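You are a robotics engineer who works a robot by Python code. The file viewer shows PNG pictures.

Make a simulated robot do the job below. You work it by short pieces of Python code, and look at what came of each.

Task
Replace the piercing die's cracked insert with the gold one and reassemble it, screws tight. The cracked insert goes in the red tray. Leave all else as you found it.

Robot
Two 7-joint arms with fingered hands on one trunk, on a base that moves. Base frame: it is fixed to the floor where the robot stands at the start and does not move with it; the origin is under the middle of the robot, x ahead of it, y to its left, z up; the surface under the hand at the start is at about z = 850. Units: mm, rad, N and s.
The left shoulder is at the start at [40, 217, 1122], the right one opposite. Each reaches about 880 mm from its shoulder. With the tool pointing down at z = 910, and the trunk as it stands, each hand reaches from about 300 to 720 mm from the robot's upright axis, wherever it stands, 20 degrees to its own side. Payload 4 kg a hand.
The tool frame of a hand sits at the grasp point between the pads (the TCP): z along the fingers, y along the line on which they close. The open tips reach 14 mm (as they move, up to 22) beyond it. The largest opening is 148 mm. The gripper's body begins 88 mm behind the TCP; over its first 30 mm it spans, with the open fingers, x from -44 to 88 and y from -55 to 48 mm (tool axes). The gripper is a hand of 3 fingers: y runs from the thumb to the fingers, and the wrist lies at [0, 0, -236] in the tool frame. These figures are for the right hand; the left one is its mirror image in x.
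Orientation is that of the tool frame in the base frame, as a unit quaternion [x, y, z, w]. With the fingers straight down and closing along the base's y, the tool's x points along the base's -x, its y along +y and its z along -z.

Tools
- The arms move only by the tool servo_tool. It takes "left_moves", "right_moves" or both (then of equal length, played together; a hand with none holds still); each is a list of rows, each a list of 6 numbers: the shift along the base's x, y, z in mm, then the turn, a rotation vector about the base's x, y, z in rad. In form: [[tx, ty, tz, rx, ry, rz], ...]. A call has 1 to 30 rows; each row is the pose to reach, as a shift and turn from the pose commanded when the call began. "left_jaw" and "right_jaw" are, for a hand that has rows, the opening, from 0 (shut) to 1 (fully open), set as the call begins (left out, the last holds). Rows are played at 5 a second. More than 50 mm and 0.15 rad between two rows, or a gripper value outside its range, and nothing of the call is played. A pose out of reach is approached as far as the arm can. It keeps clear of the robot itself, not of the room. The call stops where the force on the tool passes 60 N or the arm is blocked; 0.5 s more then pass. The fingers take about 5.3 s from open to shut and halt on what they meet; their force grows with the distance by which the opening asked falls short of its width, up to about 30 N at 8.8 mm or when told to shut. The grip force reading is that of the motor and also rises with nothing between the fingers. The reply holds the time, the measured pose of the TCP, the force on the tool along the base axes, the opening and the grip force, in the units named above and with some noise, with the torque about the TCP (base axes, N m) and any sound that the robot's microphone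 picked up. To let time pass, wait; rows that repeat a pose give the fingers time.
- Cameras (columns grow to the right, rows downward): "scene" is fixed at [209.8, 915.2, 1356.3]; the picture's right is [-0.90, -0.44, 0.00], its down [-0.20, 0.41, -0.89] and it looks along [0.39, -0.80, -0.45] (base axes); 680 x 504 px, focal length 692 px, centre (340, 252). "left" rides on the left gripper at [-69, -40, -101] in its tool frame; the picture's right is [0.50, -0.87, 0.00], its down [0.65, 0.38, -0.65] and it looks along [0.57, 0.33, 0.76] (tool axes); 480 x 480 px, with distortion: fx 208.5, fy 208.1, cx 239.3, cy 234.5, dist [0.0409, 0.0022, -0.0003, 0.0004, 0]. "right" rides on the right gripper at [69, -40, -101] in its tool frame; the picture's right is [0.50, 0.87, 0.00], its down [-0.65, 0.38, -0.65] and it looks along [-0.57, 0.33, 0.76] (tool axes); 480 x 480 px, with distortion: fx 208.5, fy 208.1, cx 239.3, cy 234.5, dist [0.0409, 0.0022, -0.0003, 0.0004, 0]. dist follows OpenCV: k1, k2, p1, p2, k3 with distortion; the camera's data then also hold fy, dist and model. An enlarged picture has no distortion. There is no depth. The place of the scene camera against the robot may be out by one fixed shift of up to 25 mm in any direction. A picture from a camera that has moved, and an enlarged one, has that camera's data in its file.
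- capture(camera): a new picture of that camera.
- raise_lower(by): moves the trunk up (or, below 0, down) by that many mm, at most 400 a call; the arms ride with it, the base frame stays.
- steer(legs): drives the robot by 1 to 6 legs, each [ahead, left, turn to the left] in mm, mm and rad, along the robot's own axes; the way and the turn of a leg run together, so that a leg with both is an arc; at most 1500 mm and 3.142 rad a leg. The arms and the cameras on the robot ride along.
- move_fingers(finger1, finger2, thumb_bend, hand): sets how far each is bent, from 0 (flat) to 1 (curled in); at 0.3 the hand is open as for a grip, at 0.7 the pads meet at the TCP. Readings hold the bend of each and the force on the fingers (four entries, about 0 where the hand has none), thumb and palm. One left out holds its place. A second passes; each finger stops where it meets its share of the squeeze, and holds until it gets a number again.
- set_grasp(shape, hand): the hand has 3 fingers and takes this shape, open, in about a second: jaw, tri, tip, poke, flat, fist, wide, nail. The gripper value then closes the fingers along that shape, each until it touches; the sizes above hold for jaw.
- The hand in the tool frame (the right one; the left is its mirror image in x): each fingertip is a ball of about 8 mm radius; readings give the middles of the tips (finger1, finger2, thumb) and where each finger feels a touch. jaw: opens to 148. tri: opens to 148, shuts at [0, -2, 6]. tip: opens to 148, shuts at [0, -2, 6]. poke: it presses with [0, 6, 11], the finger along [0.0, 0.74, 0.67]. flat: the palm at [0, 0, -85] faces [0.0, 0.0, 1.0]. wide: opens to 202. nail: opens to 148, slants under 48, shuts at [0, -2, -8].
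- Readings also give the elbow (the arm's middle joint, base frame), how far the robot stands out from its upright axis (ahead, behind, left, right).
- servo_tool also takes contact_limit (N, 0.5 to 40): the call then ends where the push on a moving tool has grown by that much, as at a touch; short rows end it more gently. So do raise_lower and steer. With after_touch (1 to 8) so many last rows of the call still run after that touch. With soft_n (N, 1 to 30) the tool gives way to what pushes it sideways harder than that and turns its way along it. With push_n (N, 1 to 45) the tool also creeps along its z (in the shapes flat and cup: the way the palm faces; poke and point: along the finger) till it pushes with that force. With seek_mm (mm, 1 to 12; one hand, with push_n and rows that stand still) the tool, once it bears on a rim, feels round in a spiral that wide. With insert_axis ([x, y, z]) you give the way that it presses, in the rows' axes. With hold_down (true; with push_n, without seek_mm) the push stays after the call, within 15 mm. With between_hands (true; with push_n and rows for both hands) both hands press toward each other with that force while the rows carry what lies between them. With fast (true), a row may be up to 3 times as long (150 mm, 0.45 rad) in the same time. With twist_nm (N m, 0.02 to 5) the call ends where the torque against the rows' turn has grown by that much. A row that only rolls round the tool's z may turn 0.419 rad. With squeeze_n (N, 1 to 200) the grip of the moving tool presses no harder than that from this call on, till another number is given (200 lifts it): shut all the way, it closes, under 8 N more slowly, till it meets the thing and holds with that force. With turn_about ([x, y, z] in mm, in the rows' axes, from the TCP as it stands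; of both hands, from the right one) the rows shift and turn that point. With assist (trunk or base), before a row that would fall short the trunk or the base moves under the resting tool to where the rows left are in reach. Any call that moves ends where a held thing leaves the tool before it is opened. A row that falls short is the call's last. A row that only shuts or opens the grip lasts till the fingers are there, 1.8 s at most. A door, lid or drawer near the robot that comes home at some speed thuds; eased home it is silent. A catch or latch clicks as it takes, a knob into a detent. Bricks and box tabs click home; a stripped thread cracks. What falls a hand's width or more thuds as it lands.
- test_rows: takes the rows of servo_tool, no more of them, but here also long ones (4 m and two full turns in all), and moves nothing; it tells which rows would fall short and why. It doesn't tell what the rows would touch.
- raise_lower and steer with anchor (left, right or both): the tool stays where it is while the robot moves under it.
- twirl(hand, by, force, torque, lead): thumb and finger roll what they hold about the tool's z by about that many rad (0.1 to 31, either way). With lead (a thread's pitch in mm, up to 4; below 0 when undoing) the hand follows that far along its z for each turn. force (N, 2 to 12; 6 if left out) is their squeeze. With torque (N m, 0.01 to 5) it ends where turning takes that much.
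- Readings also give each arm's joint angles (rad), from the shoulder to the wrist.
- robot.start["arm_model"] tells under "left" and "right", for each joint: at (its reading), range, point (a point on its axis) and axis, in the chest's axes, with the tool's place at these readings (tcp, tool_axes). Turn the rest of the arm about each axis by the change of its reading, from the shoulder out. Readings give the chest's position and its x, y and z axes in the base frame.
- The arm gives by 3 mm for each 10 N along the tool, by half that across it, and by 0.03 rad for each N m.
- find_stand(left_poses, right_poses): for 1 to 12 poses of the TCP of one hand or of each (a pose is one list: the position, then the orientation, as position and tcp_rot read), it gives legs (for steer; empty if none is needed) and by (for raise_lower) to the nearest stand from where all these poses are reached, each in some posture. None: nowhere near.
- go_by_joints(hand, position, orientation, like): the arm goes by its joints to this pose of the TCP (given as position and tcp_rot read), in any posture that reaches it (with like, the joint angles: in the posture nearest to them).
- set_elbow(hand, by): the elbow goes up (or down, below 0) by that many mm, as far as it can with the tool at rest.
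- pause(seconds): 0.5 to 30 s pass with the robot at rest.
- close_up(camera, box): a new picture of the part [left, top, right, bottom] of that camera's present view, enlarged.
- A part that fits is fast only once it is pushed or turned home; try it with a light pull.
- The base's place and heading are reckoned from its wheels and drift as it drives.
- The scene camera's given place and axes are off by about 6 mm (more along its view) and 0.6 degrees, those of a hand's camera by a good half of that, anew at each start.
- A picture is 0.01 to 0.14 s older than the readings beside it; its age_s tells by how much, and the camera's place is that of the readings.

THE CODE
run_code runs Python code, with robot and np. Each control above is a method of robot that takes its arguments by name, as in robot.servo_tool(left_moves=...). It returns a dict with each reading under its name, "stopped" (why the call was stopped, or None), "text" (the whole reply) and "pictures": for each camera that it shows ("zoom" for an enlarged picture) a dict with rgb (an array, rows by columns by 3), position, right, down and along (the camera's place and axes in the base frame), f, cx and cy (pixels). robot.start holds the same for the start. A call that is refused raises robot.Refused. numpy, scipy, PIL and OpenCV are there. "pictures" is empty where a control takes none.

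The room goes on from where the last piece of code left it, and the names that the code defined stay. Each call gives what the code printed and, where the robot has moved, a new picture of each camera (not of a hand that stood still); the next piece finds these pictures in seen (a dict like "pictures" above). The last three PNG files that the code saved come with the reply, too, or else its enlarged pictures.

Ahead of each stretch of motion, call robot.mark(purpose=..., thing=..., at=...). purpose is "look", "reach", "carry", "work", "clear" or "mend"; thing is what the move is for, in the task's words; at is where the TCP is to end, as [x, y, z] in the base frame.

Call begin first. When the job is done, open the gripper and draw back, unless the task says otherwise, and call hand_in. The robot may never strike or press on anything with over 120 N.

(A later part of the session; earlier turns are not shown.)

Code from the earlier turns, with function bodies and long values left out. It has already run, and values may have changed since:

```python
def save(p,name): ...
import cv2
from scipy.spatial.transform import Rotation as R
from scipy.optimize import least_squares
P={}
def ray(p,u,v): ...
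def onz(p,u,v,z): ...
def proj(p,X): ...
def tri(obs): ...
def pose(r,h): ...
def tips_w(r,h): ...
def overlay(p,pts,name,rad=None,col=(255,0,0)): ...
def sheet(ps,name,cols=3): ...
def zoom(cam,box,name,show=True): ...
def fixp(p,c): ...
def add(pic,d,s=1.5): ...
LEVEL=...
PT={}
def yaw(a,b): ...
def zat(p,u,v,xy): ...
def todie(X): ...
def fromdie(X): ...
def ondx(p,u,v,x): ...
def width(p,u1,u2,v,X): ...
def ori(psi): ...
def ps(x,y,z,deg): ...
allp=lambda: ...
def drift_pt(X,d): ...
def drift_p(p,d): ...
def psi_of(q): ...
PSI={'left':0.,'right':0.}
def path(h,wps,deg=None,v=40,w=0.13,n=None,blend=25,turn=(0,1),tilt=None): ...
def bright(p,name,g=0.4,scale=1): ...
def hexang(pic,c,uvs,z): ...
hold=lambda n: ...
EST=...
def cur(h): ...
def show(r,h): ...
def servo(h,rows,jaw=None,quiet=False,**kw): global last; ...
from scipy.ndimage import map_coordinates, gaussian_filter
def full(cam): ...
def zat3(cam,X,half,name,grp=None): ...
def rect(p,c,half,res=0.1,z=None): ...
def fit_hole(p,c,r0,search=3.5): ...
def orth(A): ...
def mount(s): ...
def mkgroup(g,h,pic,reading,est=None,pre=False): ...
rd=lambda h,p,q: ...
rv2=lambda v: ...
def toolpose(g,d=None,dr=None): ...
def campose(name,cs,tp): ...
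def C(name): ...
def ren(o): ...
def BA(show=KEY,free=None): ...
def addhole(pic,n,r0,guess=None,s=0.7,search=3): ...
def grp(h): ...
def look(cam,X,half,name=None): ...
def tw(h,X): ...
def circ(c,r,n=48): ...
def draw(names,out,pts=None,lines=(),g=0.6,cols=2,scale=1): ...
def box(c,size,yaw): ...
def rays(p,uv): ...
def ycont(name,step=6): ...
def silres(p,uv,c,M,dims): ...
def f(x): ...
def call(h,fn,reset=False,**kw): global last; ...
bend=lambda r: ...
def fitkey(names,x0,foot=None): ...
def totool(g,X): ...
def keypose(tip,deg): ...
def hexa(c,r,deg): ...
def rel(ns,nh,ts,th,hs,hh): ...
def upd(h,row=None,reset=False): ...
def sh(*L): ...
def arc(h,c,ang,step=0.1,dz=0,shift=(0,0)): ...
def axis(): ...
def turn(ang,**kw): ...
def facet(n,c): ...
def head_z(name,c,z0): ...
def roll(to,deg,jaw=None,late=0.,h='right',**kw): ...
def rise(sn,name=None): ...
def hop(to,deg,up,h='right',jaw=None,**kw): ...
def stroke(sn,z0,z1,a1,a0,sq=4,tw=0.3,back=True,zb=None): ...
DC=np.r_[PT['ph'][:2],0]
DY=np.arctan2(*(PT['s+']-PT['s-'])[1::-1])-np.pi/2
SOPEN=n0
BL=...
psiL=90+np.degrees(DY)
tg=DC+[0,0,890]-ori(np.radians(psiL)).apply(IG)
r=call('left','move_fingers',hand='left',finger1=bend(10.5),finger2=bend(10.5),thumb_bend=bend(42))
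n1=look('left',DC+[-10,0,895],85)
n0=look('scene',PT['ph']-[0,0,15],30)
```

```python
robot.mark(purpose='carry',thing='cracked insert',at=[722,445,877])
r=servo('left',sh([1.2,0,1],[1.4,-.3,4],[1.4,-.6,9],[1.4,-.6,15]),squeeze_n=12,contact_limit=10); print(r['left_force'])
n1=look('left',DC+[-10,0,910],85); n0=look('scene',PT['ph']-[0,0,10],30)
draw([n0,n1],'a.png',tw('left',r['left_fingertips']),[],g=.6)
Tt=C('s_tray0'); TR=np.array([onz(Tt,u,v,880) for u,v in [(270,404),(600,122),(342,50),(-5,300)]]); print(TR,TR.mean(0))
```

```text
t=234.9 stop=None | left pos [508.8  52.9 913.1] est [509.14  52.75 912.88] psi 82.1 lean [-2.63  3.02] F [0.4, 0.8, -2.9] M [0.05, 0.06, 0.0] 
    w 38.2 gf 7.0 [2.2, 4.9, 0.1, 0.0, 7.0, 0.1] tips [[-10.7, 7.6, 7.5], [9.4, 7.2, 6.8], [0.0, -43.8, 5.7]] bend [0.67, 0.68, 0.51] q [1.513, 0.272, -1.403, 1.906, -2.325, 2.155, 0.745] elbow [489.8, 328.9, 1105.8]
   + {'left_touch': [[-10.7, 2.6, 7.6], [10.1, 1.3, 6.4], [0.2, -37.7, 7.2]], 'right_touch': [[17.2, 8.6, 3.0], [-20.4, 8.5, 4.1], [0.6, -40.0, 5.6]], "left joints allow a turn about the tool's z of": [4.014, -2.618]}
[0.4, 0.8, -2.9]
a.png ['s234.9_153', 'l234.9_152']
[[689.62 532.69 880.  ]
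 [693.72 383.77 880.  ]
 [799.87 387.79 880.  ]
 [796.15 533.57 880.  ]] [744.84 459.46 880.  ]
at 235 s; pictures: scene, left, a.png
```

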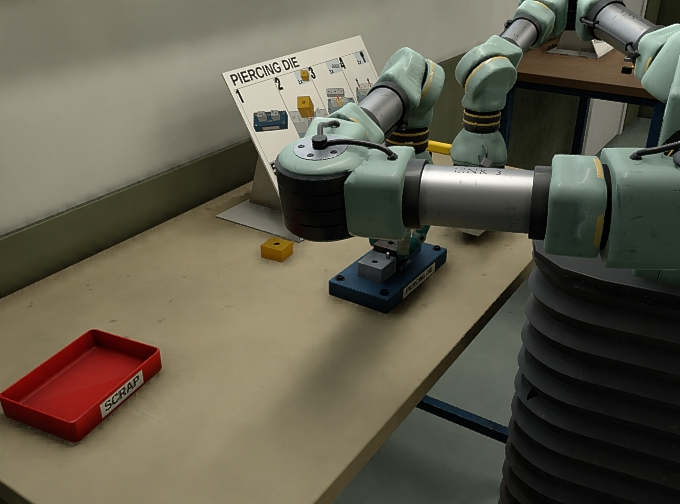

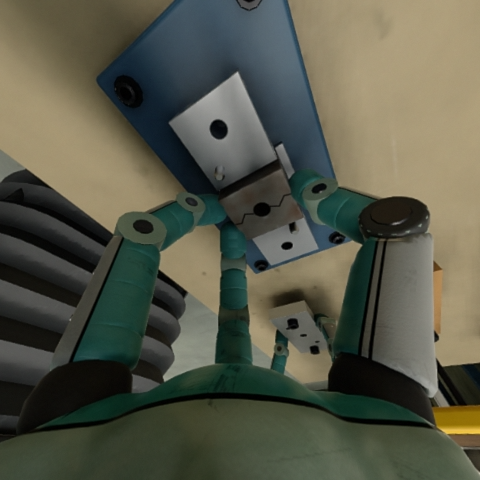

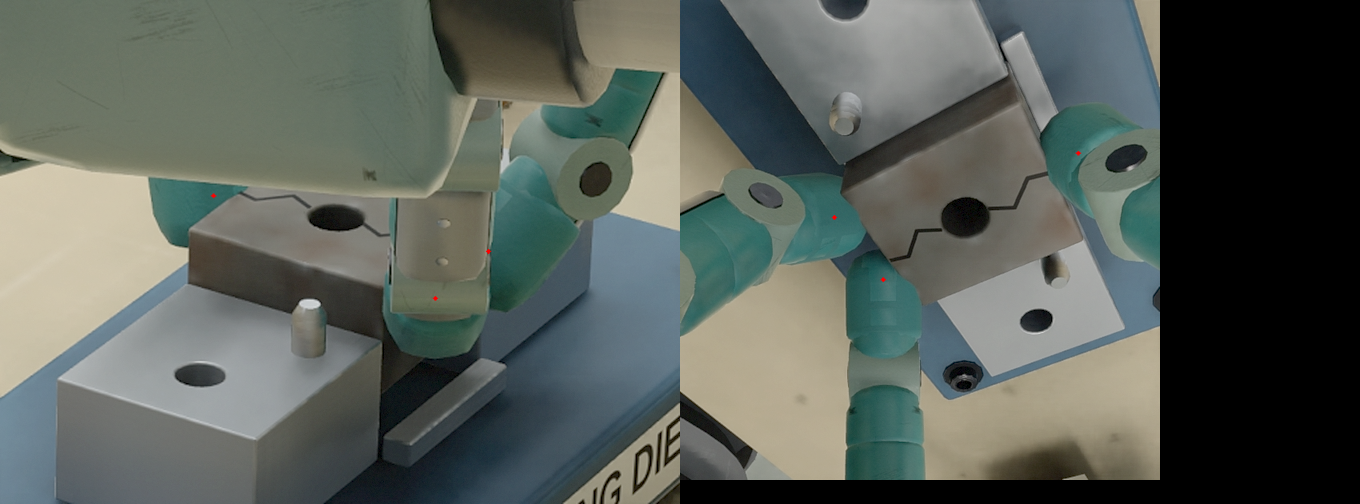

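```python
r=call('left','move_fingers',hand='left',thumb_bend=bend(40))
p0=EST['left'][0].copy(); tt=np.array([725,440,912.])
a=PSI['left']; rows=path('left',[p0+[0,0,48],tt+[-8,-15,38],tt],90,v=34,blend=[18,40],turn=(.2,1))
t=robot.test_rows(left_moves=rows+[list(np.array(rows[-1])+[0,0,-37,0,0,0])])['text']; print(t)
if 'every row' in t:
    r=servo('left',rows)
    n1=look('left',[745,440,870],130); n0=look('scene',[745,440,880],70)
    draw([n0,n1],'a.png',TR,[],g=.7)
else: PSI['left']=a
```

```text
t=235.8 stop=None | left pos [508.7  53.  913.6] est [509.    52.83 913.11] psi 82.1 lean [-2.63  3.02] F [0.62, 1.3, -1.86] M [-0.01, 0.04, 0.0] 
    w 37.9 gf 9.8 [2.5, 6.5, 0.0, 0.0, 9.4, 0.0] tips [[-10.9, 9.2, 7.3], [10.7, 7.9, 6.7], [0.2, -43.2, 5.9]] bend [0.67, 0.67, 0.51] q [1.515, 0.272, -1.401, 1.906, -2.325, 2.155, 0.745] elbow [487.4, 329.1, 1105.0]
   + {'left_touch': [[-10.6, 1.3, 7.0], [11.2, 1.9, 5.6], [-0.1, -38.6, 5.5]], 'right_touch': [[17.3, 9.5, 3.3], [-20.2, 8.0, 4.2], [-0.3, -39.8, 6.5]]}
every row is in reach
left fingertips at the last pose, as now bent (base frame): [[714.0, 451.0, 868.0], [715.0, 429.0, 868.0], [766.0, 440.0, 869.0]]
t=240.4 stop=None | left pos [724.1 439.6 911.5] est [724.13 439.61 911.52] psi 89.9 lean [ 2.83 -0.  ] F [-0.4, -0.4, -2.1] M [0.04, 0.03, 0.02] 
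    w 37.9 gf 9.8 [2.6, 6.6, 0.0, 0.1, 9.2, 0.1] tips [[-10.9, 9.2, 7.3], [10.7, 7.9, 6.7], [0.2, -43.2, 5.9]] bend [0.67, 0.66, 0.51] q [1.635, 0.651, -1.616, 0.822, -2.166, 1.944, -0.459] elbow [438.2, 457.0, 1143.8]
   + {'left_touch': [[-11.0, 2.9, 6.3], [10.9, 2.1, 6.7], [-0.1, -36.7, 5.9]], 'right_touch': [[16.2, 9.5, 3.1], [-19.9, 8.1, 4.1], [-0.4, -40.0, 5.8]], "left joints allow a turn about the tool's z of": [2.443, -3.665]}
a.png ['s240.4_155', 'l240.4_154']
at 240 s; pictures: scene, left, a.png
```

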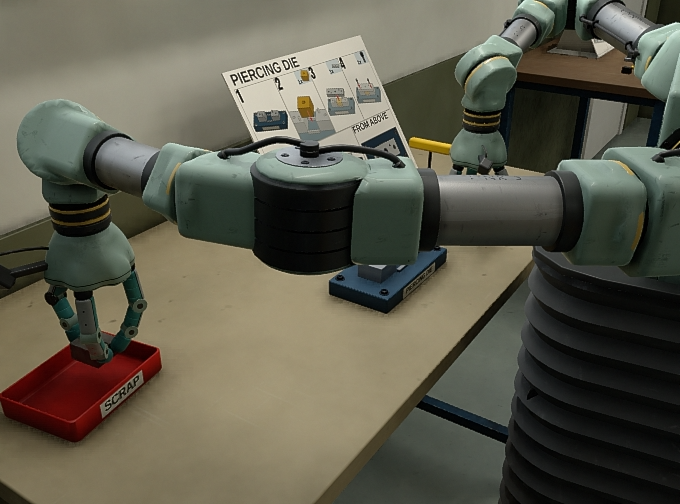

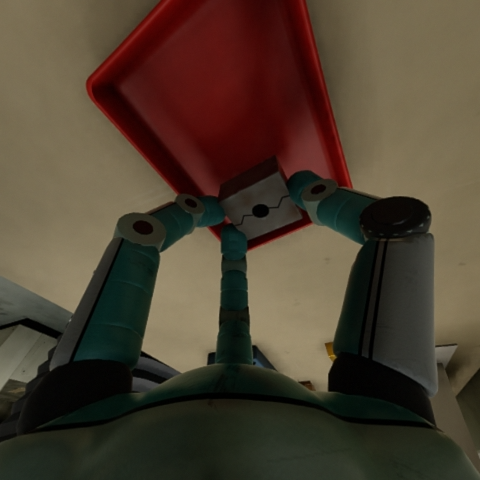

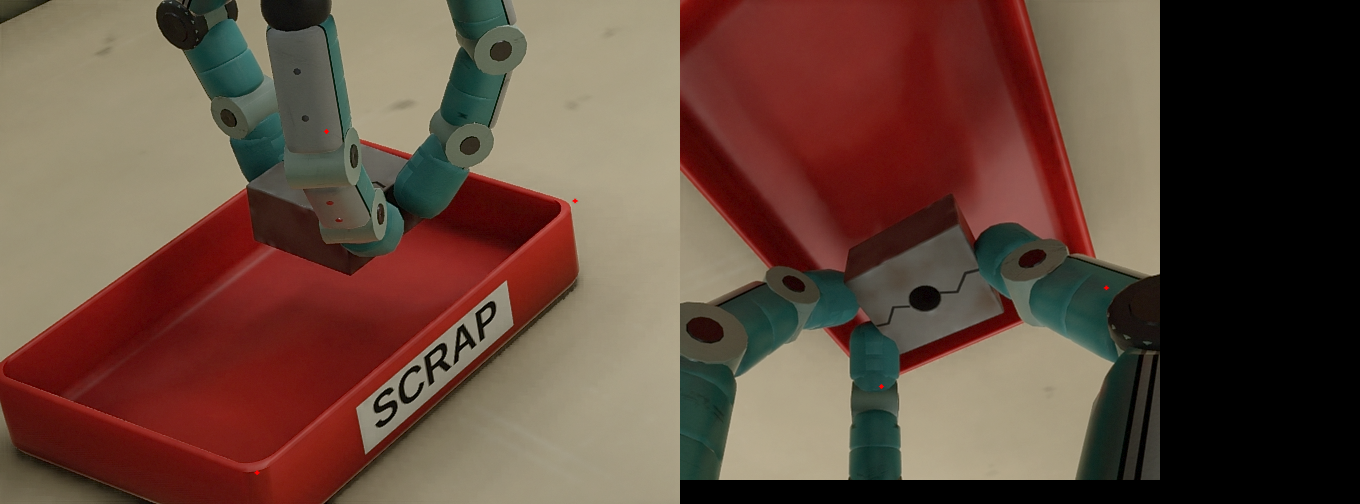

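```python
Gc=C('s_gold0'); zg=PT['g'][2]
gc=np.array([onz(Gc,u,v,zg) for u,v in [(176,215),(352,257),(448,183),(277,143)]]); print(gc,gc.mean(0))
o,d=ray(C('s0'),222,70); b=onz(C('s0'),297,242,850); nrm=np.array([-np.sin(DY),np.cos(DY),0]); print('card',b,o+d*((b-o)@nrm)/(d@nrm))
r=servo('left',sh([1,0,-8],[1.5,0,-20],[1.5,0,-29],[1.5,0,-33],[1.5,0,-35.5],[1.5,0,-38],[1.5,0,-40]),contact_limit=2.5)
if r['stopped'] and r['left_position'][2]<881:
    p0=EST['left'][0].copy()
    robot.mark(purpose='clear',thing='cracked insert',at=list(p0+[0,0,45]))
    r=call('left','move_fingers',hand='left',finger1=bend(23),finger2=bend(23),thumb_bend=bend(52))
    IG=np.array([0,-18.6,6.]); tg=np.r_[PT['g'][:2],868.2]-ori(np.radians(88.8)).apply(IG)
    robot.mark(purpose='reach',thing='gold insert',at=list(tg))
    rows=path('left',[p0+[0,0,62],tg+[0,8,62],tg+[0,1,30]],88.8,blend=[25,20])
    t=robot.test_rows(left_moves=rows)['text']; print(t)
    if 'every row' in t:
        r=servo('left',rows)
        n1=look('left',PT['g'],60); n0=look('scene',[745,440,860],70); n2=look('scene',PT['g'],30)
        draw([n0,n1,n2],'a.png',gc,[],g=.7)
```

```text
[[738.64  79.57 872.15]
 [699.65  80.38 872.15]
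 [698.71  45.04 872.15]
 [737.37  44.04 872.15]] [718.59  62.26 872.15]
card [714.49   3.61 850.  ] [ 854.31  -15.73 1120.28]
t=242.8 stop=stopped in row 7 (left hand): the force on the tool changed by as much as was asked; the commanded pose now lies on the row's line, as far along as the tool got | left pos [725.1 437.5 878.4] est [725.11 437.52 878.33] psi 89.9 lean [ 2.83 -0.  ] F [-0.4, -0.3, -2.1] M [0.0, 0.04, 0.01] 
    w 37.9 gf 9.7 [2.6, 6.7, 0.0, 0.0, 9.4, 0.1] tips [[-10.9, 9.2, 7.3], [10.7, 7.9, 6.7], [0.2, -43.2, 5.9]] bend [0.67, 0.67, 0.51] q [1.573, 0.651, -1.597, 0.82, -2.155, 1.876, -0.426] elbow [441.0, 455.2, 1123.1]
   + {'left_touch': [[-10.6, 2.9, 5.7], [10.6, 2.4, 6.4], [-0.4, -38.6, 6.6]], 'right_touch': [[17.2, 9.3, 3.1], [-20.2, 8.0, 4.0], [-0.1, -40.9, 5.6]], "left joints allow a turn about the tool's z of": [2.618, -3.665], 'stopped in row 7 (left hand)': "the force on the tool changed by as much as was asked; the commanded pose now lies on the row's line, as far along as the tool got"}
t=243.8 stop=None | left pos [725.6 438.1 878.2] est [725.35 437.81 878.27] psi 90.0 lean [4.24 1.41] F [0.09, -0.08, -0.6] M [0.01, 0.02, 0.01] 
    w 52.9 gf 0.0 [0.0, 0.0, 0.0, 0.1, 0.0, 0.0] tips [[-19.6, 12.6, 6.0], [20.3, 12.3, 6.6], [0.6, -52.6, 6.1]] bend [0.62, 0.62, 0.46] q [1.571, 0.651, -1.595, 0.822, -2.155, 1.874, -0.422] elbow [441.0, 455.2, 1123.1]
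   + {'right_touch': [[16.9, 9.2, 2.7], [-19.9, 8.4, 4.2], [0.1, -38.9, 6.2]]}
every row is in reach
left fingertips at the last pose, as now bent (base frame): [[688.0, 85.0, 898.0], [687.0, 45.0, 898.0], [753.0, 64.0, 898.0]]
t=247.8 stop=None | left pos [700.4  65.  903.1] est [700.41  64.91 903.15] psi 88.9 lean [-5.63  2.88] F [0.3, -0.6, -0.7] M [-0.01, -0.01, 0.0] 
    w 53.4 gf 0.1 [0.0, 0.1, 0.0, 0.0, 0.0, 0.0] tips [[-20.7, 12.1, 5.9], [21.4, 12.1, 6.5], [0.6, -52.6, 6.1]] bend [0.61, 0.61, 0.46] q [1.587, 0.093, -1.531, 0.983, -2.231, 1.974, 0.227] elbow [498.7, 264.3, 1131.1]
   + {'right_touch': [[17.3, 9.4, 3.7], [-19.9, 7.4, 4.0], [-0.7, -40.3, 5.9]], "left joints allow a turn about the tool's z of": [3.316, -2.967]}
a.png ['s247.8_157', 'l247.8_156', 's247.8_158']
at 248 s; pictures: scene, left, a.png
```

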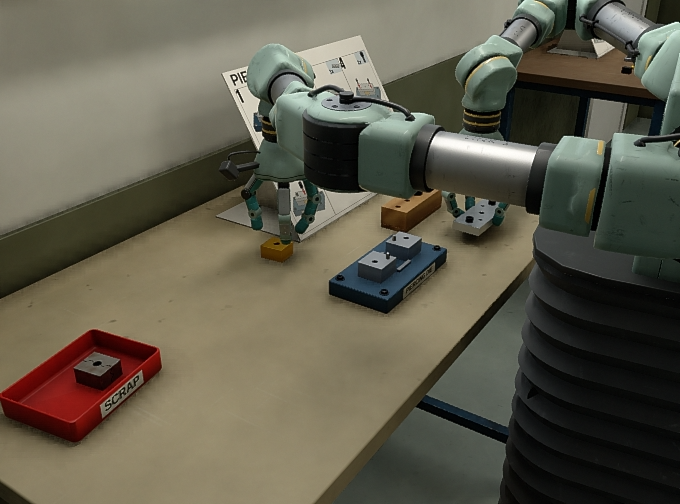

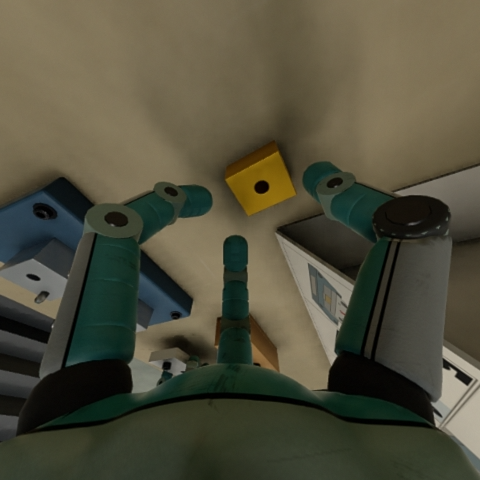

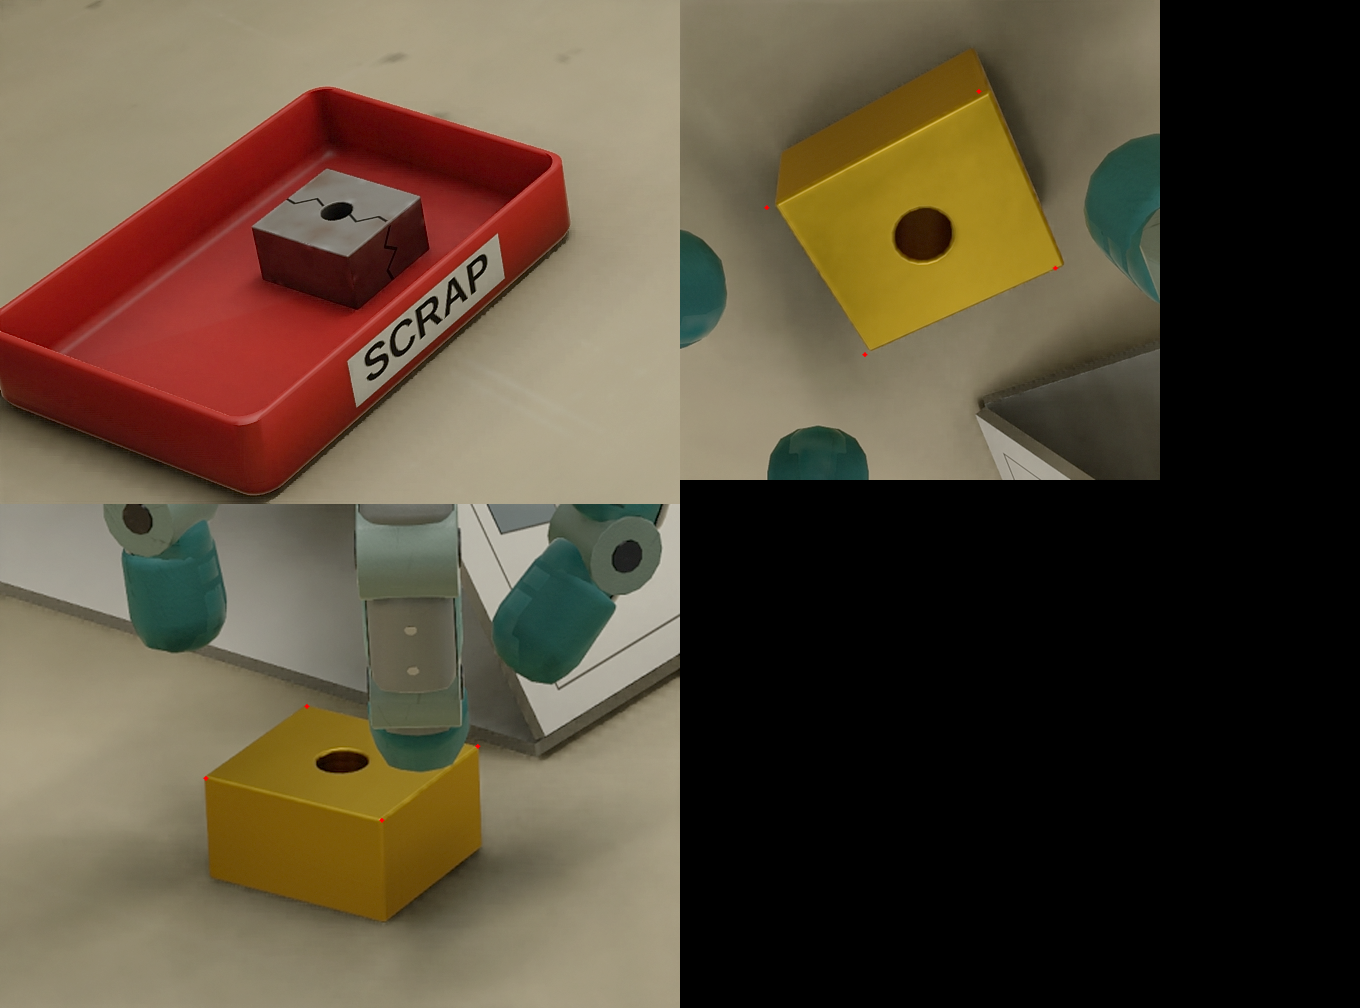

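```python
p=C(n1); g4=np.array([onz(p,u,v,872.1) for u,v in [(310,94),(96,204),(190,351),(384,265)]]); print(g4,g4.mean(0),fit_hole(p,PT['g'],5,2))
for i in range(4):
    d=g4[(i+1)%4]-g4[i]; print(np.linalg.norm(d),np.degrees(np.arctan2(d[1],d[0])))
n2=look('scene',PT['ph']-[0,0,25],26); draw([n2],'a.png',g=.6,scale=2)
zoom('scene',[300,35,390,125],'card2',0); bright(P['card2'],'b.png',1)
```

```text
[[739.98  78.19 872.1 ]
 [701.36  79.99 872.1 ]
 [699.98  45.11 872.1 ]
 [738.94  43.68 872.1 ]] [720.07  61.74 872.1 ] (array([720.02,  61.96, 872.15]), np.float64(10.57), 0.06)
38.662420578213094 177.3359306644817
34.91068156023542 -92.25891285788862
38.98517360893531 -2.0996761304752947
34.53045808766306 88.27798748566954
a.png ['s247.8_159']
at 248 s; pictures: a.png, b.png
```

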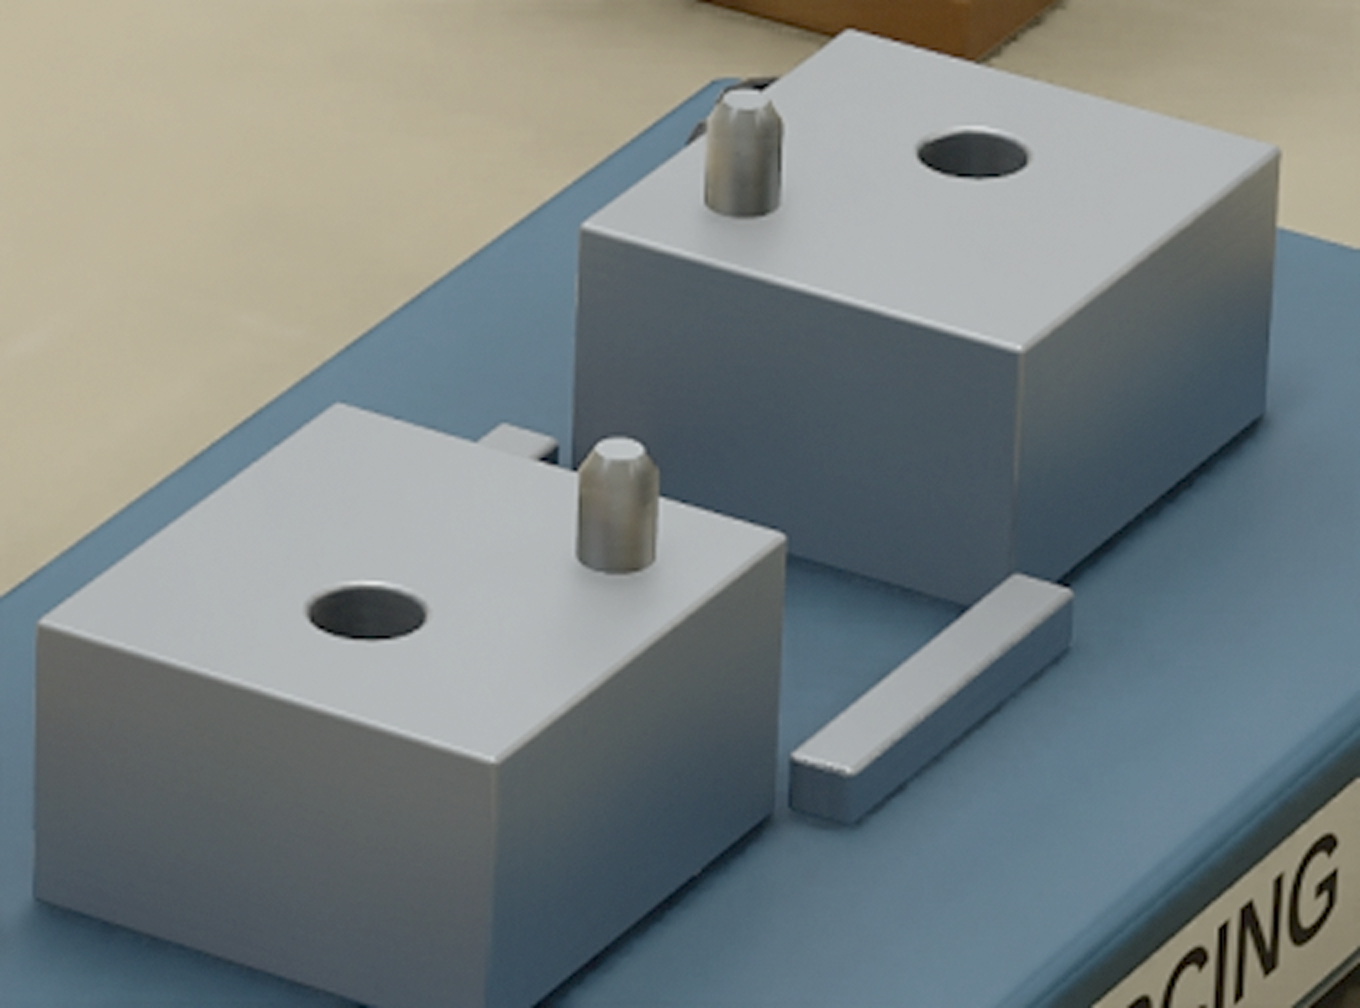

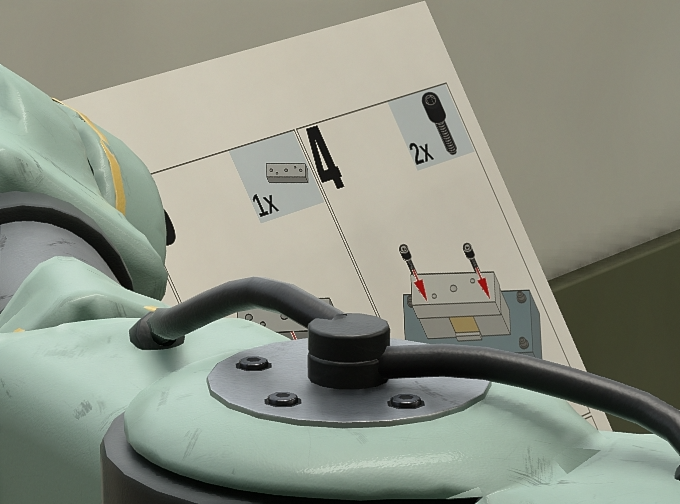

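```python
IG=np.array([0,-19,6.]); tg=np.array([720,61.8,867.8])-ori(np.radians(87.8)).apply(IG)
r=servo('left',path('left',[tg+[0,1.2,0]],87.8,n=6),contact_limit=4)
if not r['stopped']:
    r=call('left','move_fingers',hand='left',finger1=bend(10.5),finger2=bend(10.5),thumb_bend=bend(40)); print(r['left_force'])
n1=look('left',PT['g'],70); n2=look('scene',PT['g'],30)
draw([n2,n1],'a.png',None,[],g=.7)
```

```text
t=249.6 stop=None | left pos [699.8  63.5 874.5] est [700.36  63.61 874.17] psi 87.9 lean [-4.27 -1.34] F [0.0, 0.8, 0.3] M [0.01, 0.01, -0.03] 
    w 53.4 gf 0.0 [0.0, 0.1, 0.0, 0.1, 0.0, 0.0] tips [[-20.7, 12.1, 5.9], [21.4, 12.1, 6.5], [0.6, -52.6, 6.1]] bend [0.61, 0.61, 0.46] q [1.536, 0.091, -1.532, 0.976, -2.239, 1.92, 0.232] elbow [496.6, 260.8, 1114.3]
   + {'right_touch': [[16.4, 9.3, 3.1], [-19.7, 8.7, 3.8], [-0.5, -39.7, 5.2]], "left joints allow a turn about the tool's z of": [3.316, -2.967]}
t=250.9 stop=None | left pos [699.9  63.3 874.9] est [700.2   63.5  874.43] psi 87.9 lean [-4.27 -1.34] F [0.48, -0.03, 0.49] M [0.03, 0.05, 0.0] 
    w 38.8 gf 7.2 [3.4, 3.5, 0.1, 0.0, 7.4, 0.0] tips [[-15.4, 10.1, 9.6], [15.4, 10.3, 9.2], [-0.2, -41.2, 5.9]] bend [0.63, 0.63, 0.52] q [1.538, 0.089, -1.532, 0.974, -2.239, 1.922, 0.23] elbow [496.6, 260.8, 1114.3]
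   + {'left_touch': [[-14.6, 4.1, 8.2], [15.2, 3.8, 9.1], [0.0, -36.5, 6.1]], 'right_touch': [[16.9, 8.9, 2.5], [-20.0, 8.8, 3.4], [0.1, -39.7, 5.9]]}
[0.8, -0.1, 0.7]
a.png ['s250.9_162', 'l250.9_161']
at 251 s; pictures: scene, left, a.png
```

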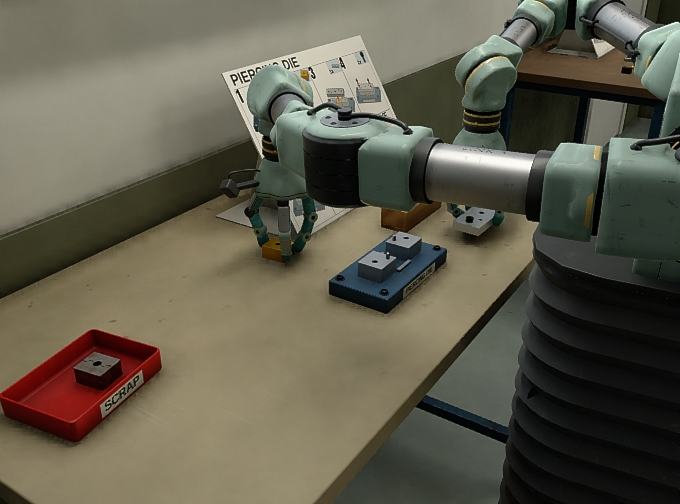

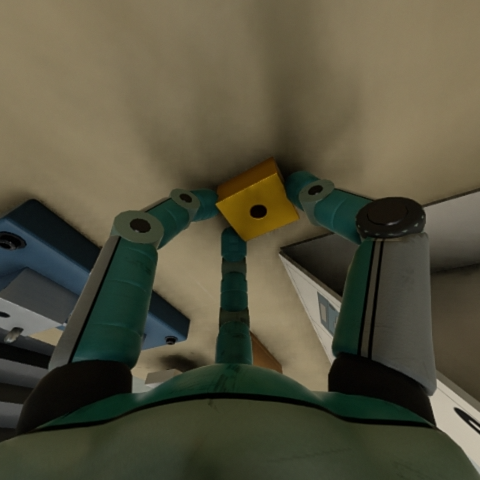

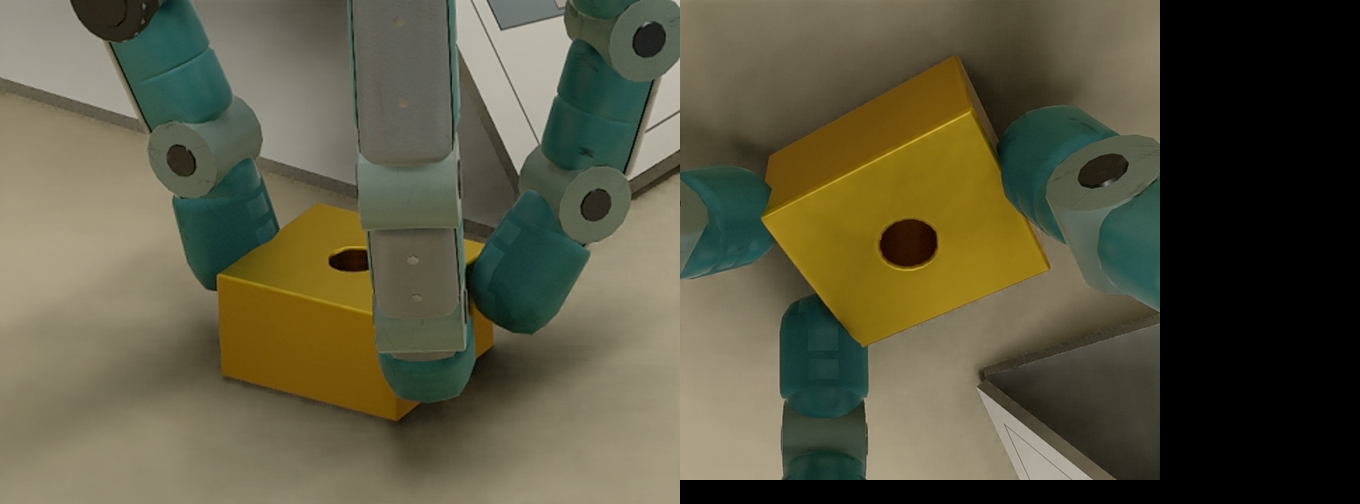

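```python
robot.mark(purpose='mend',thing='gold insert',at=list(tg))
r=call('left','move_fingers',hand='left',thumb_bend=bend(51))
r=call('left','move_fingers',hand='left',finger1=bend(10.5),finger2=bend(10.5))
r=call('left','move_fingers',hand='left',thumb_bend=bend(40.5)); print(r['left_force'])
n1=look('left',PT['g'],70); n2=look('scene',PT['g'],30)
draw([n2,n1],'a.png',None,[],g=.7)
```

```text
t=252.3 stop=None | left pos [699.7  63.3 874.6] est [700.07  63.45 874.47] psi 87.9 lean [-4.27 -1.34] F [-0.36, -0.03, 0.31] M [0.01, 0.03, 0.03] 
    w 42.3 gf 0.4 [0.0, 0.8, 0.0, 0.1, 0.3, 0.0] tips [[-12.8, 3.7, 8.2], [9.5, 1.7, 7.0], [0.3, -52.8, 6.2]] bend [0.67, 0.69, 0.46] q [1.536, 0.091, -1.532, 0.976, -2.239, 1.92, 0.232] elbow [496.6, 260.8, 1114.3]
   + {'left_touch': [None, [10.0, -4.7, 6.9], None], 'right_touch': [[16.5, 8.3, 2.6], [-19.6, 7.7, 4.0], [-0.1, -39.7, 5.9]]}
t=253.4 stop=None | left pos [700.   63.4 874.6] est [700.06  63.44 874.5 ] psi 87.9 lean [-4.27 -1.34] F [0.46, -0.09, -0.33] M [0.01, 0.01, 0.01] 
    w 44.7 gf 0.2 [0.1, 0.0, 0.0, 0.1, 0.4, 0.0] tips [[-8.5, 6.8, 6.3], [10.3, 6.2, 6.0], [0.3, -52.8, 6.2]] bend [0.68, 0.68, 0.46] q [1.536, 0.091, -1.532, 0.976, -2.239, 1.92, 0.232] elbow [496.6, 260.8, 1114.3]
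   + {'left_touch': [None, None, [-0.2, -44.7, 5.8]], 'right_touch': [[17.5, 8.5, 2.6], [-20.6, 8.7, 3.7], [-0.5, -39.4, 5.6]]}
t=254.5 stop=None | left pos [699.4  62.9 875.3] est [699.95  63.35 874.64] psi 87.9 lean [-2.88 -2.78] F [0.22, 0.24, 0.1] M [-0.02, -0.01, -0.03] 
    w 38.0 gf 8.9 [4.6, 4.7, 0.0, 0.1, 8.3, 0.0] tips [[-10.8, 6.9, 6.4], [10.2, 7.4, 7.3], [-0.4, -43.3, 6.4]] bend [0.67, 0.67, 0.51] q [1.536, 0.091, -1.532, 0.977, -2.239, 1.92, 0.232] elbow [496.6, 260.8, 1114.3]
   + {'left_touch': [[-11.4, 2.4, 6.1], [10.0, 1.6, 7.1], [0.3, -39.3, 6.1]], 'right_touch': [[17.2, 8.8, 2.3], [-20.6, 8.0, 3.2], [-0.2, -40.1, 5.8]]}
[-1.3, 0.3, 1.2]
a.png ['s254.5_164', 'l254.5_163']
at 255 s; pictures: scene, a.png
```

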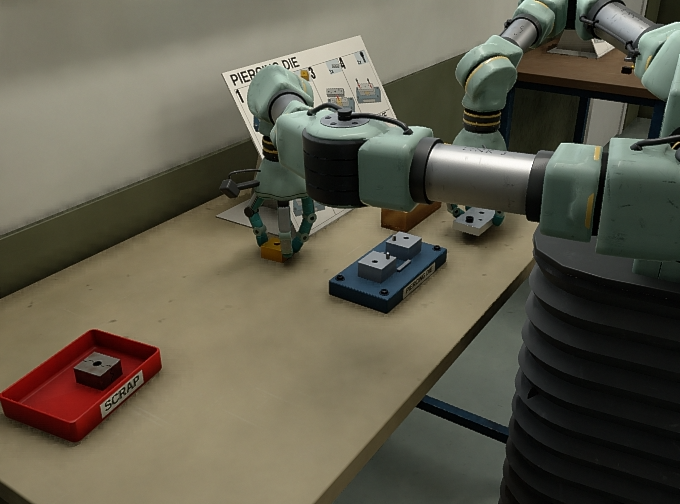

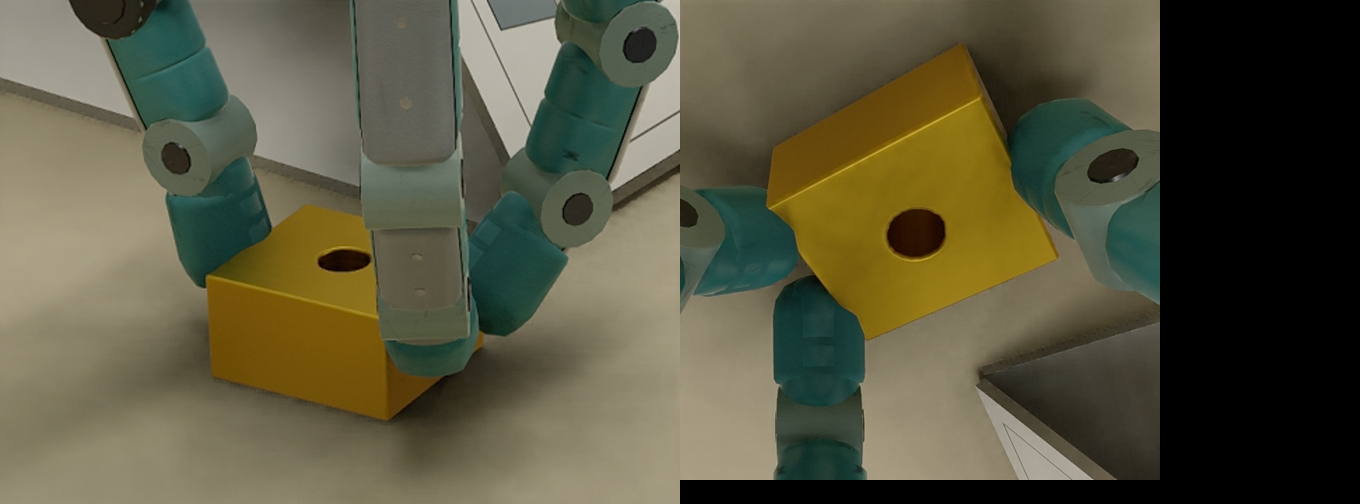

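```python
def gcont(name,step=5):
    im=np.asarray(P[name]['rgb']).astype(float); im=gaussian_filter(im,(.7,.7,0))
    m=((im[...,0]>im[...,1])&((im[...,0]-im[...,2])/(im[...,0]+1)>.66)&(im[...,0]>25)).astype(np.uint8); m=cv2.morphologyEx(m,cv2.MORPH_OPEN,np.ones((3,3),np.uint8))
    c=max(cv2.findContours(m,cv2.RETR_EXTERNAL,cv2.CHAIN_APPROX_NONE)[0],key=cv2.contourArea); return c[::step,0]+0.5
GD=np.array([38.8,34.7,22,.5])
def fitgold(names,x0,dims=False):
    D=[(C(n),gcont(n)) for n in names]; x0=np.array(x0,float)
    def f(x):
        M=rv2([x[3],x[4],0])@rv2([0,0,x[5]]); d=np.r_[x[6:],.5] if dims else GD
        return np.concatenate([silres(p,uv,x[:3],M,d) for p,uv in D]+([(x[2:5]-x0[2:5])*[20,1000,1000]] if dims else []))
    x=np.r_[x0,GD[:3]] if dims else x0
    for fs in [1.5,.5,.15]: s_=least_squares(f,x,loss='cauchy',f_scale=fs,x_scale=[1,1,1,.04,.04,.04,1,1,1][:len(x)]); x=s_.x
    print('gold',x[:3],np.degrees(x[3:6]),x[6:],np.median(abs(s_.fun))); return x
x=fitgold([n1],[720,62,861.3,0,0,np.radians(-2.2)],True); GD[:3]=x[6:]
IG=totool(grp('left'),x[:3]); GY=np.degrees(x[5]-psi_of(R.from_matrix(toolpose(grp('left'))[1]))); print(IG,GY)
psiL=np.degrees(DY)-GY; tg=DC+[0,0,885.4]-ori(np.radians(psiL)).apply(IG); print(psiL,tg)
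if abs(GD[0]-38.8)<1 and abs(psiL-82)<3:
    robot.mark(purpose='carry',thing='gold insert',at=list(tg)); p0=EST['left'][0].copy()
    r=servo('left',path('left',[p0+[-10,0,72],tg+[0,0,52],tg+[0,0,28.5]],psiL,v=28,blend=[35,14]))
    n1=look('left',DC+[0,0,905],100); n0=look('scene',PT['ph']-[0,0,10],30)
    draw([n1],'a.png',None,[],g=.7,scale=2); draw([n0],'b.png',g=.7)
```

```text
gold [718.82  62.47 861.3 ] [ 0.    0.   -1.73] [38.64 36.42 19.69] 0.06936958134640187
[  0.04 -18.44  13.07] -89.61271013775664
81.73603127477111 [508.63  53.3  898.47]
t=257.3 stop=None | left pos [507.6  53.7 928.2] est [507.74  53.65 928.03] psi 81.6 lean [3.03 2.61] F [0.0, 0.2, -1.7] M [-0.01, 0.06, -0.02] 
    w 38.0 gf 8.5 [4.4, 4.2, 0.0, 0.0, 8.4, 0.1] tips [[-10.8, 6.9, 6.4], [10.2, 7.4, 7.3], [-0.4, -43.3, 6.4]] bend [0.67, 0.67, 0.51] q [1.557, 0.274, -1.405, 1.906, -2.281, 2.147, 0.745] elbow [491.3, 330.2, 1124.6]
   + {'left_touch': [[-11.0, 1.5, 5.9], [10.2, 0.6, 5.9], [0.3, -38.6, 6.1]], 'right_touch': [[16.7, 9.4, 3.5], [-20.0, 7.5, 3.6], [-0.1, -40.7, 5.7]], "left joints allow a turn about the tool's z of": [3.84, -2.618]}
a.png ['l257.3_165']
b.png ['s257.3_166']
at 257 s; pictures: scene, left, a.png, b.png
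```

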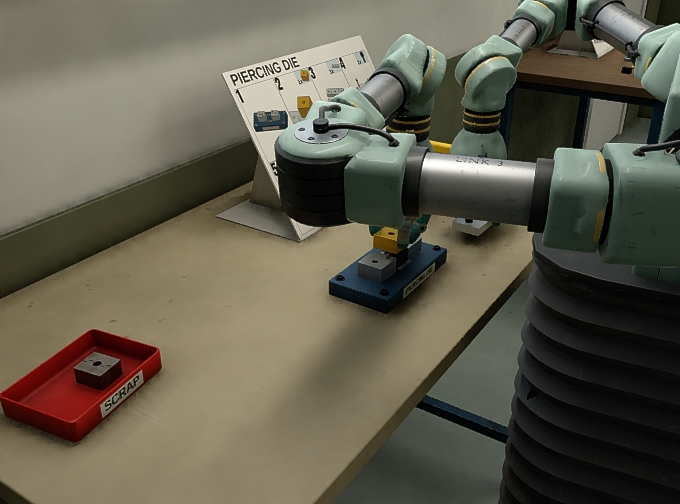

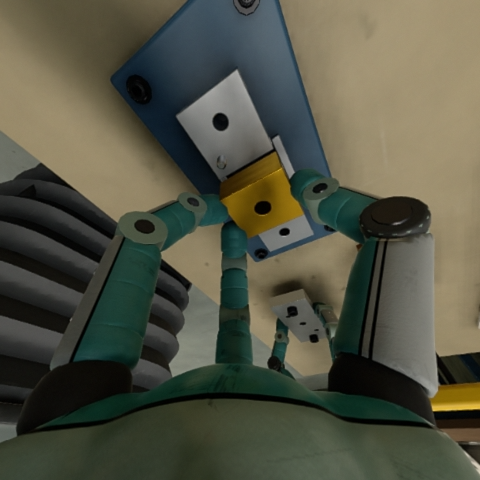

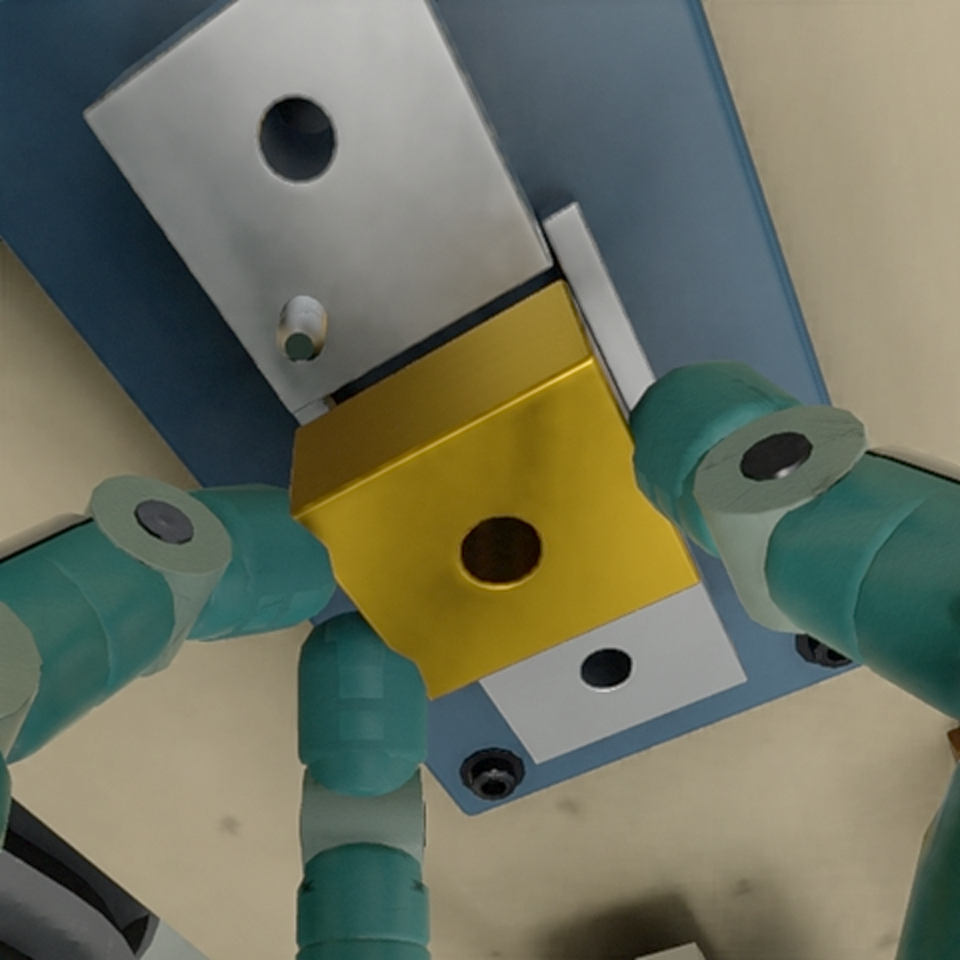

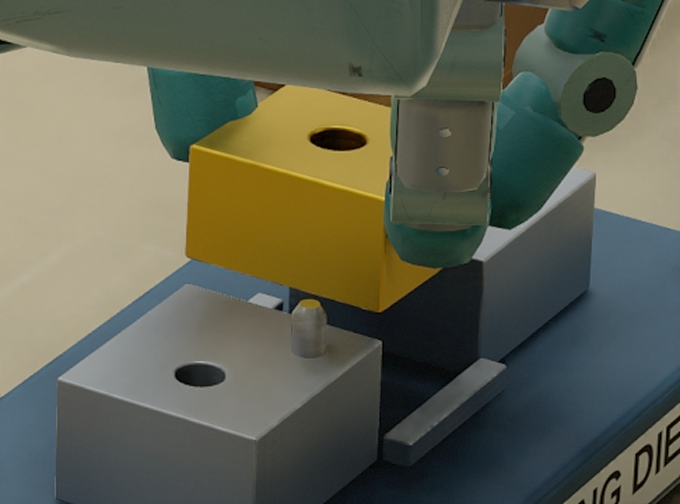

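```python
hf=lambda d:{k:(u/2,v/2) for k,(u,v) in d.items()}
add(n1,hf({'B+i+':(553,265),'B+i-':(295,415),'t+':(297.5,139),'t-':(606,669),'B-o+':(747,679),'B-o-':(536,764),'B+o-':(84,112)}),.8)
add(n0,{'B+i+':(187,284),'B+i-':(381,340),'B+o-':(257,439),'t+':(199.5,373.5)},1); LEVEL[-1]+=['B+i+','B+o-']
BA(['left','t+','t-',grp('left')])
for k in LEVEL[-1]: print(k,todie(PT[k]))
def fitpts(obs,x0,extra=None):
    def f(x):
        M=rv2([x[3],x[4],0])@rv2([0,0,x[5]]); return np.concatenate([proj(C(n),x[:3]+M@np.array(X,float))[0]-uv for n,X,uv in obs])
    s_=least_squares(f,x0,loss='soft_l1',x_scale=[1,1,1,.03,.03,.03]); print('die frame',todie(s_.x[:3]),'tilt',np.degrees(s_.x[3:5]),'yaw',np.degrees(s_.x[5]-DY),'rms',s_.fun.std()); return s_.x
a,b,c=19.4,17.5,11
ob=[(n1,X,np.array(uv)/2) for X,uv in [((a,b,-c),(564,280)),((-a,b,-c),(295,429)),((a,b,c),(595,360)),((-a,b,c),(291,517)),((a,-b,c),(700,582)),((-a,-b,c),(431,700)),((0,0,c),(501,552))]]
ob+=[(n0,X,np.array(uv)) for X,uv in [((a,b,-c),(186,257)),((-a,b,-c),(379,312)),((a,b,c),(189,145)),((a,-b,c),(285,85)),((0,0,c),(338,138))]]
x=fitpts(ob,np.r_[DC+[0,0,915],0,0,DY])
```

```text
left [-0.08  0.29  0.12  2.25  1.15  0.71] sd [0.92 0.73 0.72]
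l257.3 [-0.02 -0.01  0.01  0.19  0.19  0.3 ] sd [0.35 0.36 0.39]
t+ [533.56  96.63 898.37] sd [0.39 0.81 0.7 ]
t- [520.51   3.44 898.35] sd [0.41 0.96 0.7 ]
cost 71 []
t+ [  0.33  46.5  898.37]
t- [  0.16 -47.6  898.35]
B-o+ [ 19.87 -62.2  898.34]
B-o- [-19.63 -62.21 898.35]
B-i- [-19.71 -19.21 898.36]
B+i- [-19.34  17.9  898.32]
B+i+ [ 20.01  18.18 898.33]
B+o- [-19.49  61.21 898.32]
die frame [  0.96   0.06 913.63] tilt [2.66 0.25] yaw -0.13706431521638826 rms 1.6846366446897945
at 257 s; pictures: none, as the robot has not moved
```

```python
def f(x):
    M=rv2([x[3],x[4],0])@rv2([0,0,x[5]]); return np.concatenate([proj(C(n),x[:3]+M@(np.sign(X)*x[6:]/2))[0]-uv for n,X,uv in ob])
s_=least_squares(f,np.r_[x,38.8,35,22],x_scale=[1,1,1,.03,.03,.03,1,1,1]); print(todie(s_.x[:3]),np.degrees(s_.x[3:6]-[0,0,DY]),s_.x[6:],s_.fun.reshape(-1,2).round(1).tolist())
for X,uvs in [((a,b,-c),0),((-a,b,-c),0),((a,b,c),0),((a,-b,c),0),((0,0,c),0)]:
    Y,e=tri([(C(n),*uv) for n,X2,uv in ob if X2==X]); print(np.sign(X),todie(Y),e)
```

```text
[  1.05   0.18 913.64] [2.46 0.08 0.14] [39.29 34.49 21.77] [[-0.3, -1.0], [0.6, 0.5], [0.7, -1.7], [-0.3, 1.7], [0.5, -2.2], [-0.5, -1.1], [0.6, -1.0], [-0.3, 0.2], [0.6, -0.3], [1.5, -0.5], [3.3, -2.0], [-1.8, 0.9]]
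[ 1.  1. -1.] [ 20.59  17.7  903.31] [0.1, 0.1]
[-1.  1. -1.] [-18.74  18.07 903.7 ] [0.0, 0.0]
[1. 1. 1.] [ 20.71  16.98 925.13] [0.3, 0.3]
[ 1. -1.  1.] [ 20.88 -17.42 923.61] [0.6, 0.6]
[0 0 1] [  0.89  -0.41 924.68] [0.0, 0.0]
at 257 s; pictures: none, as the robot has not moved
```

```python
Z=R.from_euler('z',DY); d=Z.apply([-.6,-.3,0]); w=list(Z.apply([-.035,0,0]))
r=servo('left',[[d[0],d[1],z]+w for z in [-1,-2.5,-4.5,-7,-12,-18,-22,-24,-26,-28,-30]],contact_limit=3.5)
n1=look('left',DC+[0,0,895],100); n0=look('scene',PT['ph']-[0,0,20],30)
draw([n0,n1],'a.png',None,[],g=.7)
```

```text
t=260.3 stop=stopped in row 11 (left hand): the force on the tool changed by as much as was asked; the commanded pose now lies on the row's line, as far along as the tool got | left pos [509.   52.9 899.4] est [508.98  52.91 899.39] psi 81.6 lean [  0.12 -36.88] F [-2.8, -0.3, -1.8] M [0.02, 0.03, -0.01] 
    w 37.6 gf 9.5 [5.3, 5.0, 0.1, 0.0, 7.8, 0.0] tips [[-10.2, 7.4, 5.4], [10.2, 7.4, 7.3], [-0.4, -43.3, 6.4]] bend [0.67, 0.67, 0.51] q [1.485, 0.302, -1.41, 1.927, -2.313, 2.084, 0.764] elbow [488.4, 339.6, 1095.2]
   + {'left_touch': [[-10.8, 0.7, 6.2], [9.9, 1.0, 6.9], [-0.2, -39.8, 5.5]], 'right_touch': [[16.4, 8.8, 2.9], [-20.1, 7.9, 4.1], [0.5, -39.7, 5.9]], "left joints allow a turn about the tool's z of": [4.014, -2.618], 'stopped in row 11 (left hand)': "the force on the tool changed by as much as was asked; the commanded pose now lies on the row's line, as far along as the tool got"}
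a.png ['s260.3_168', 'l260.3_167']
at 260 s; pictures: scene, left, a.png
```

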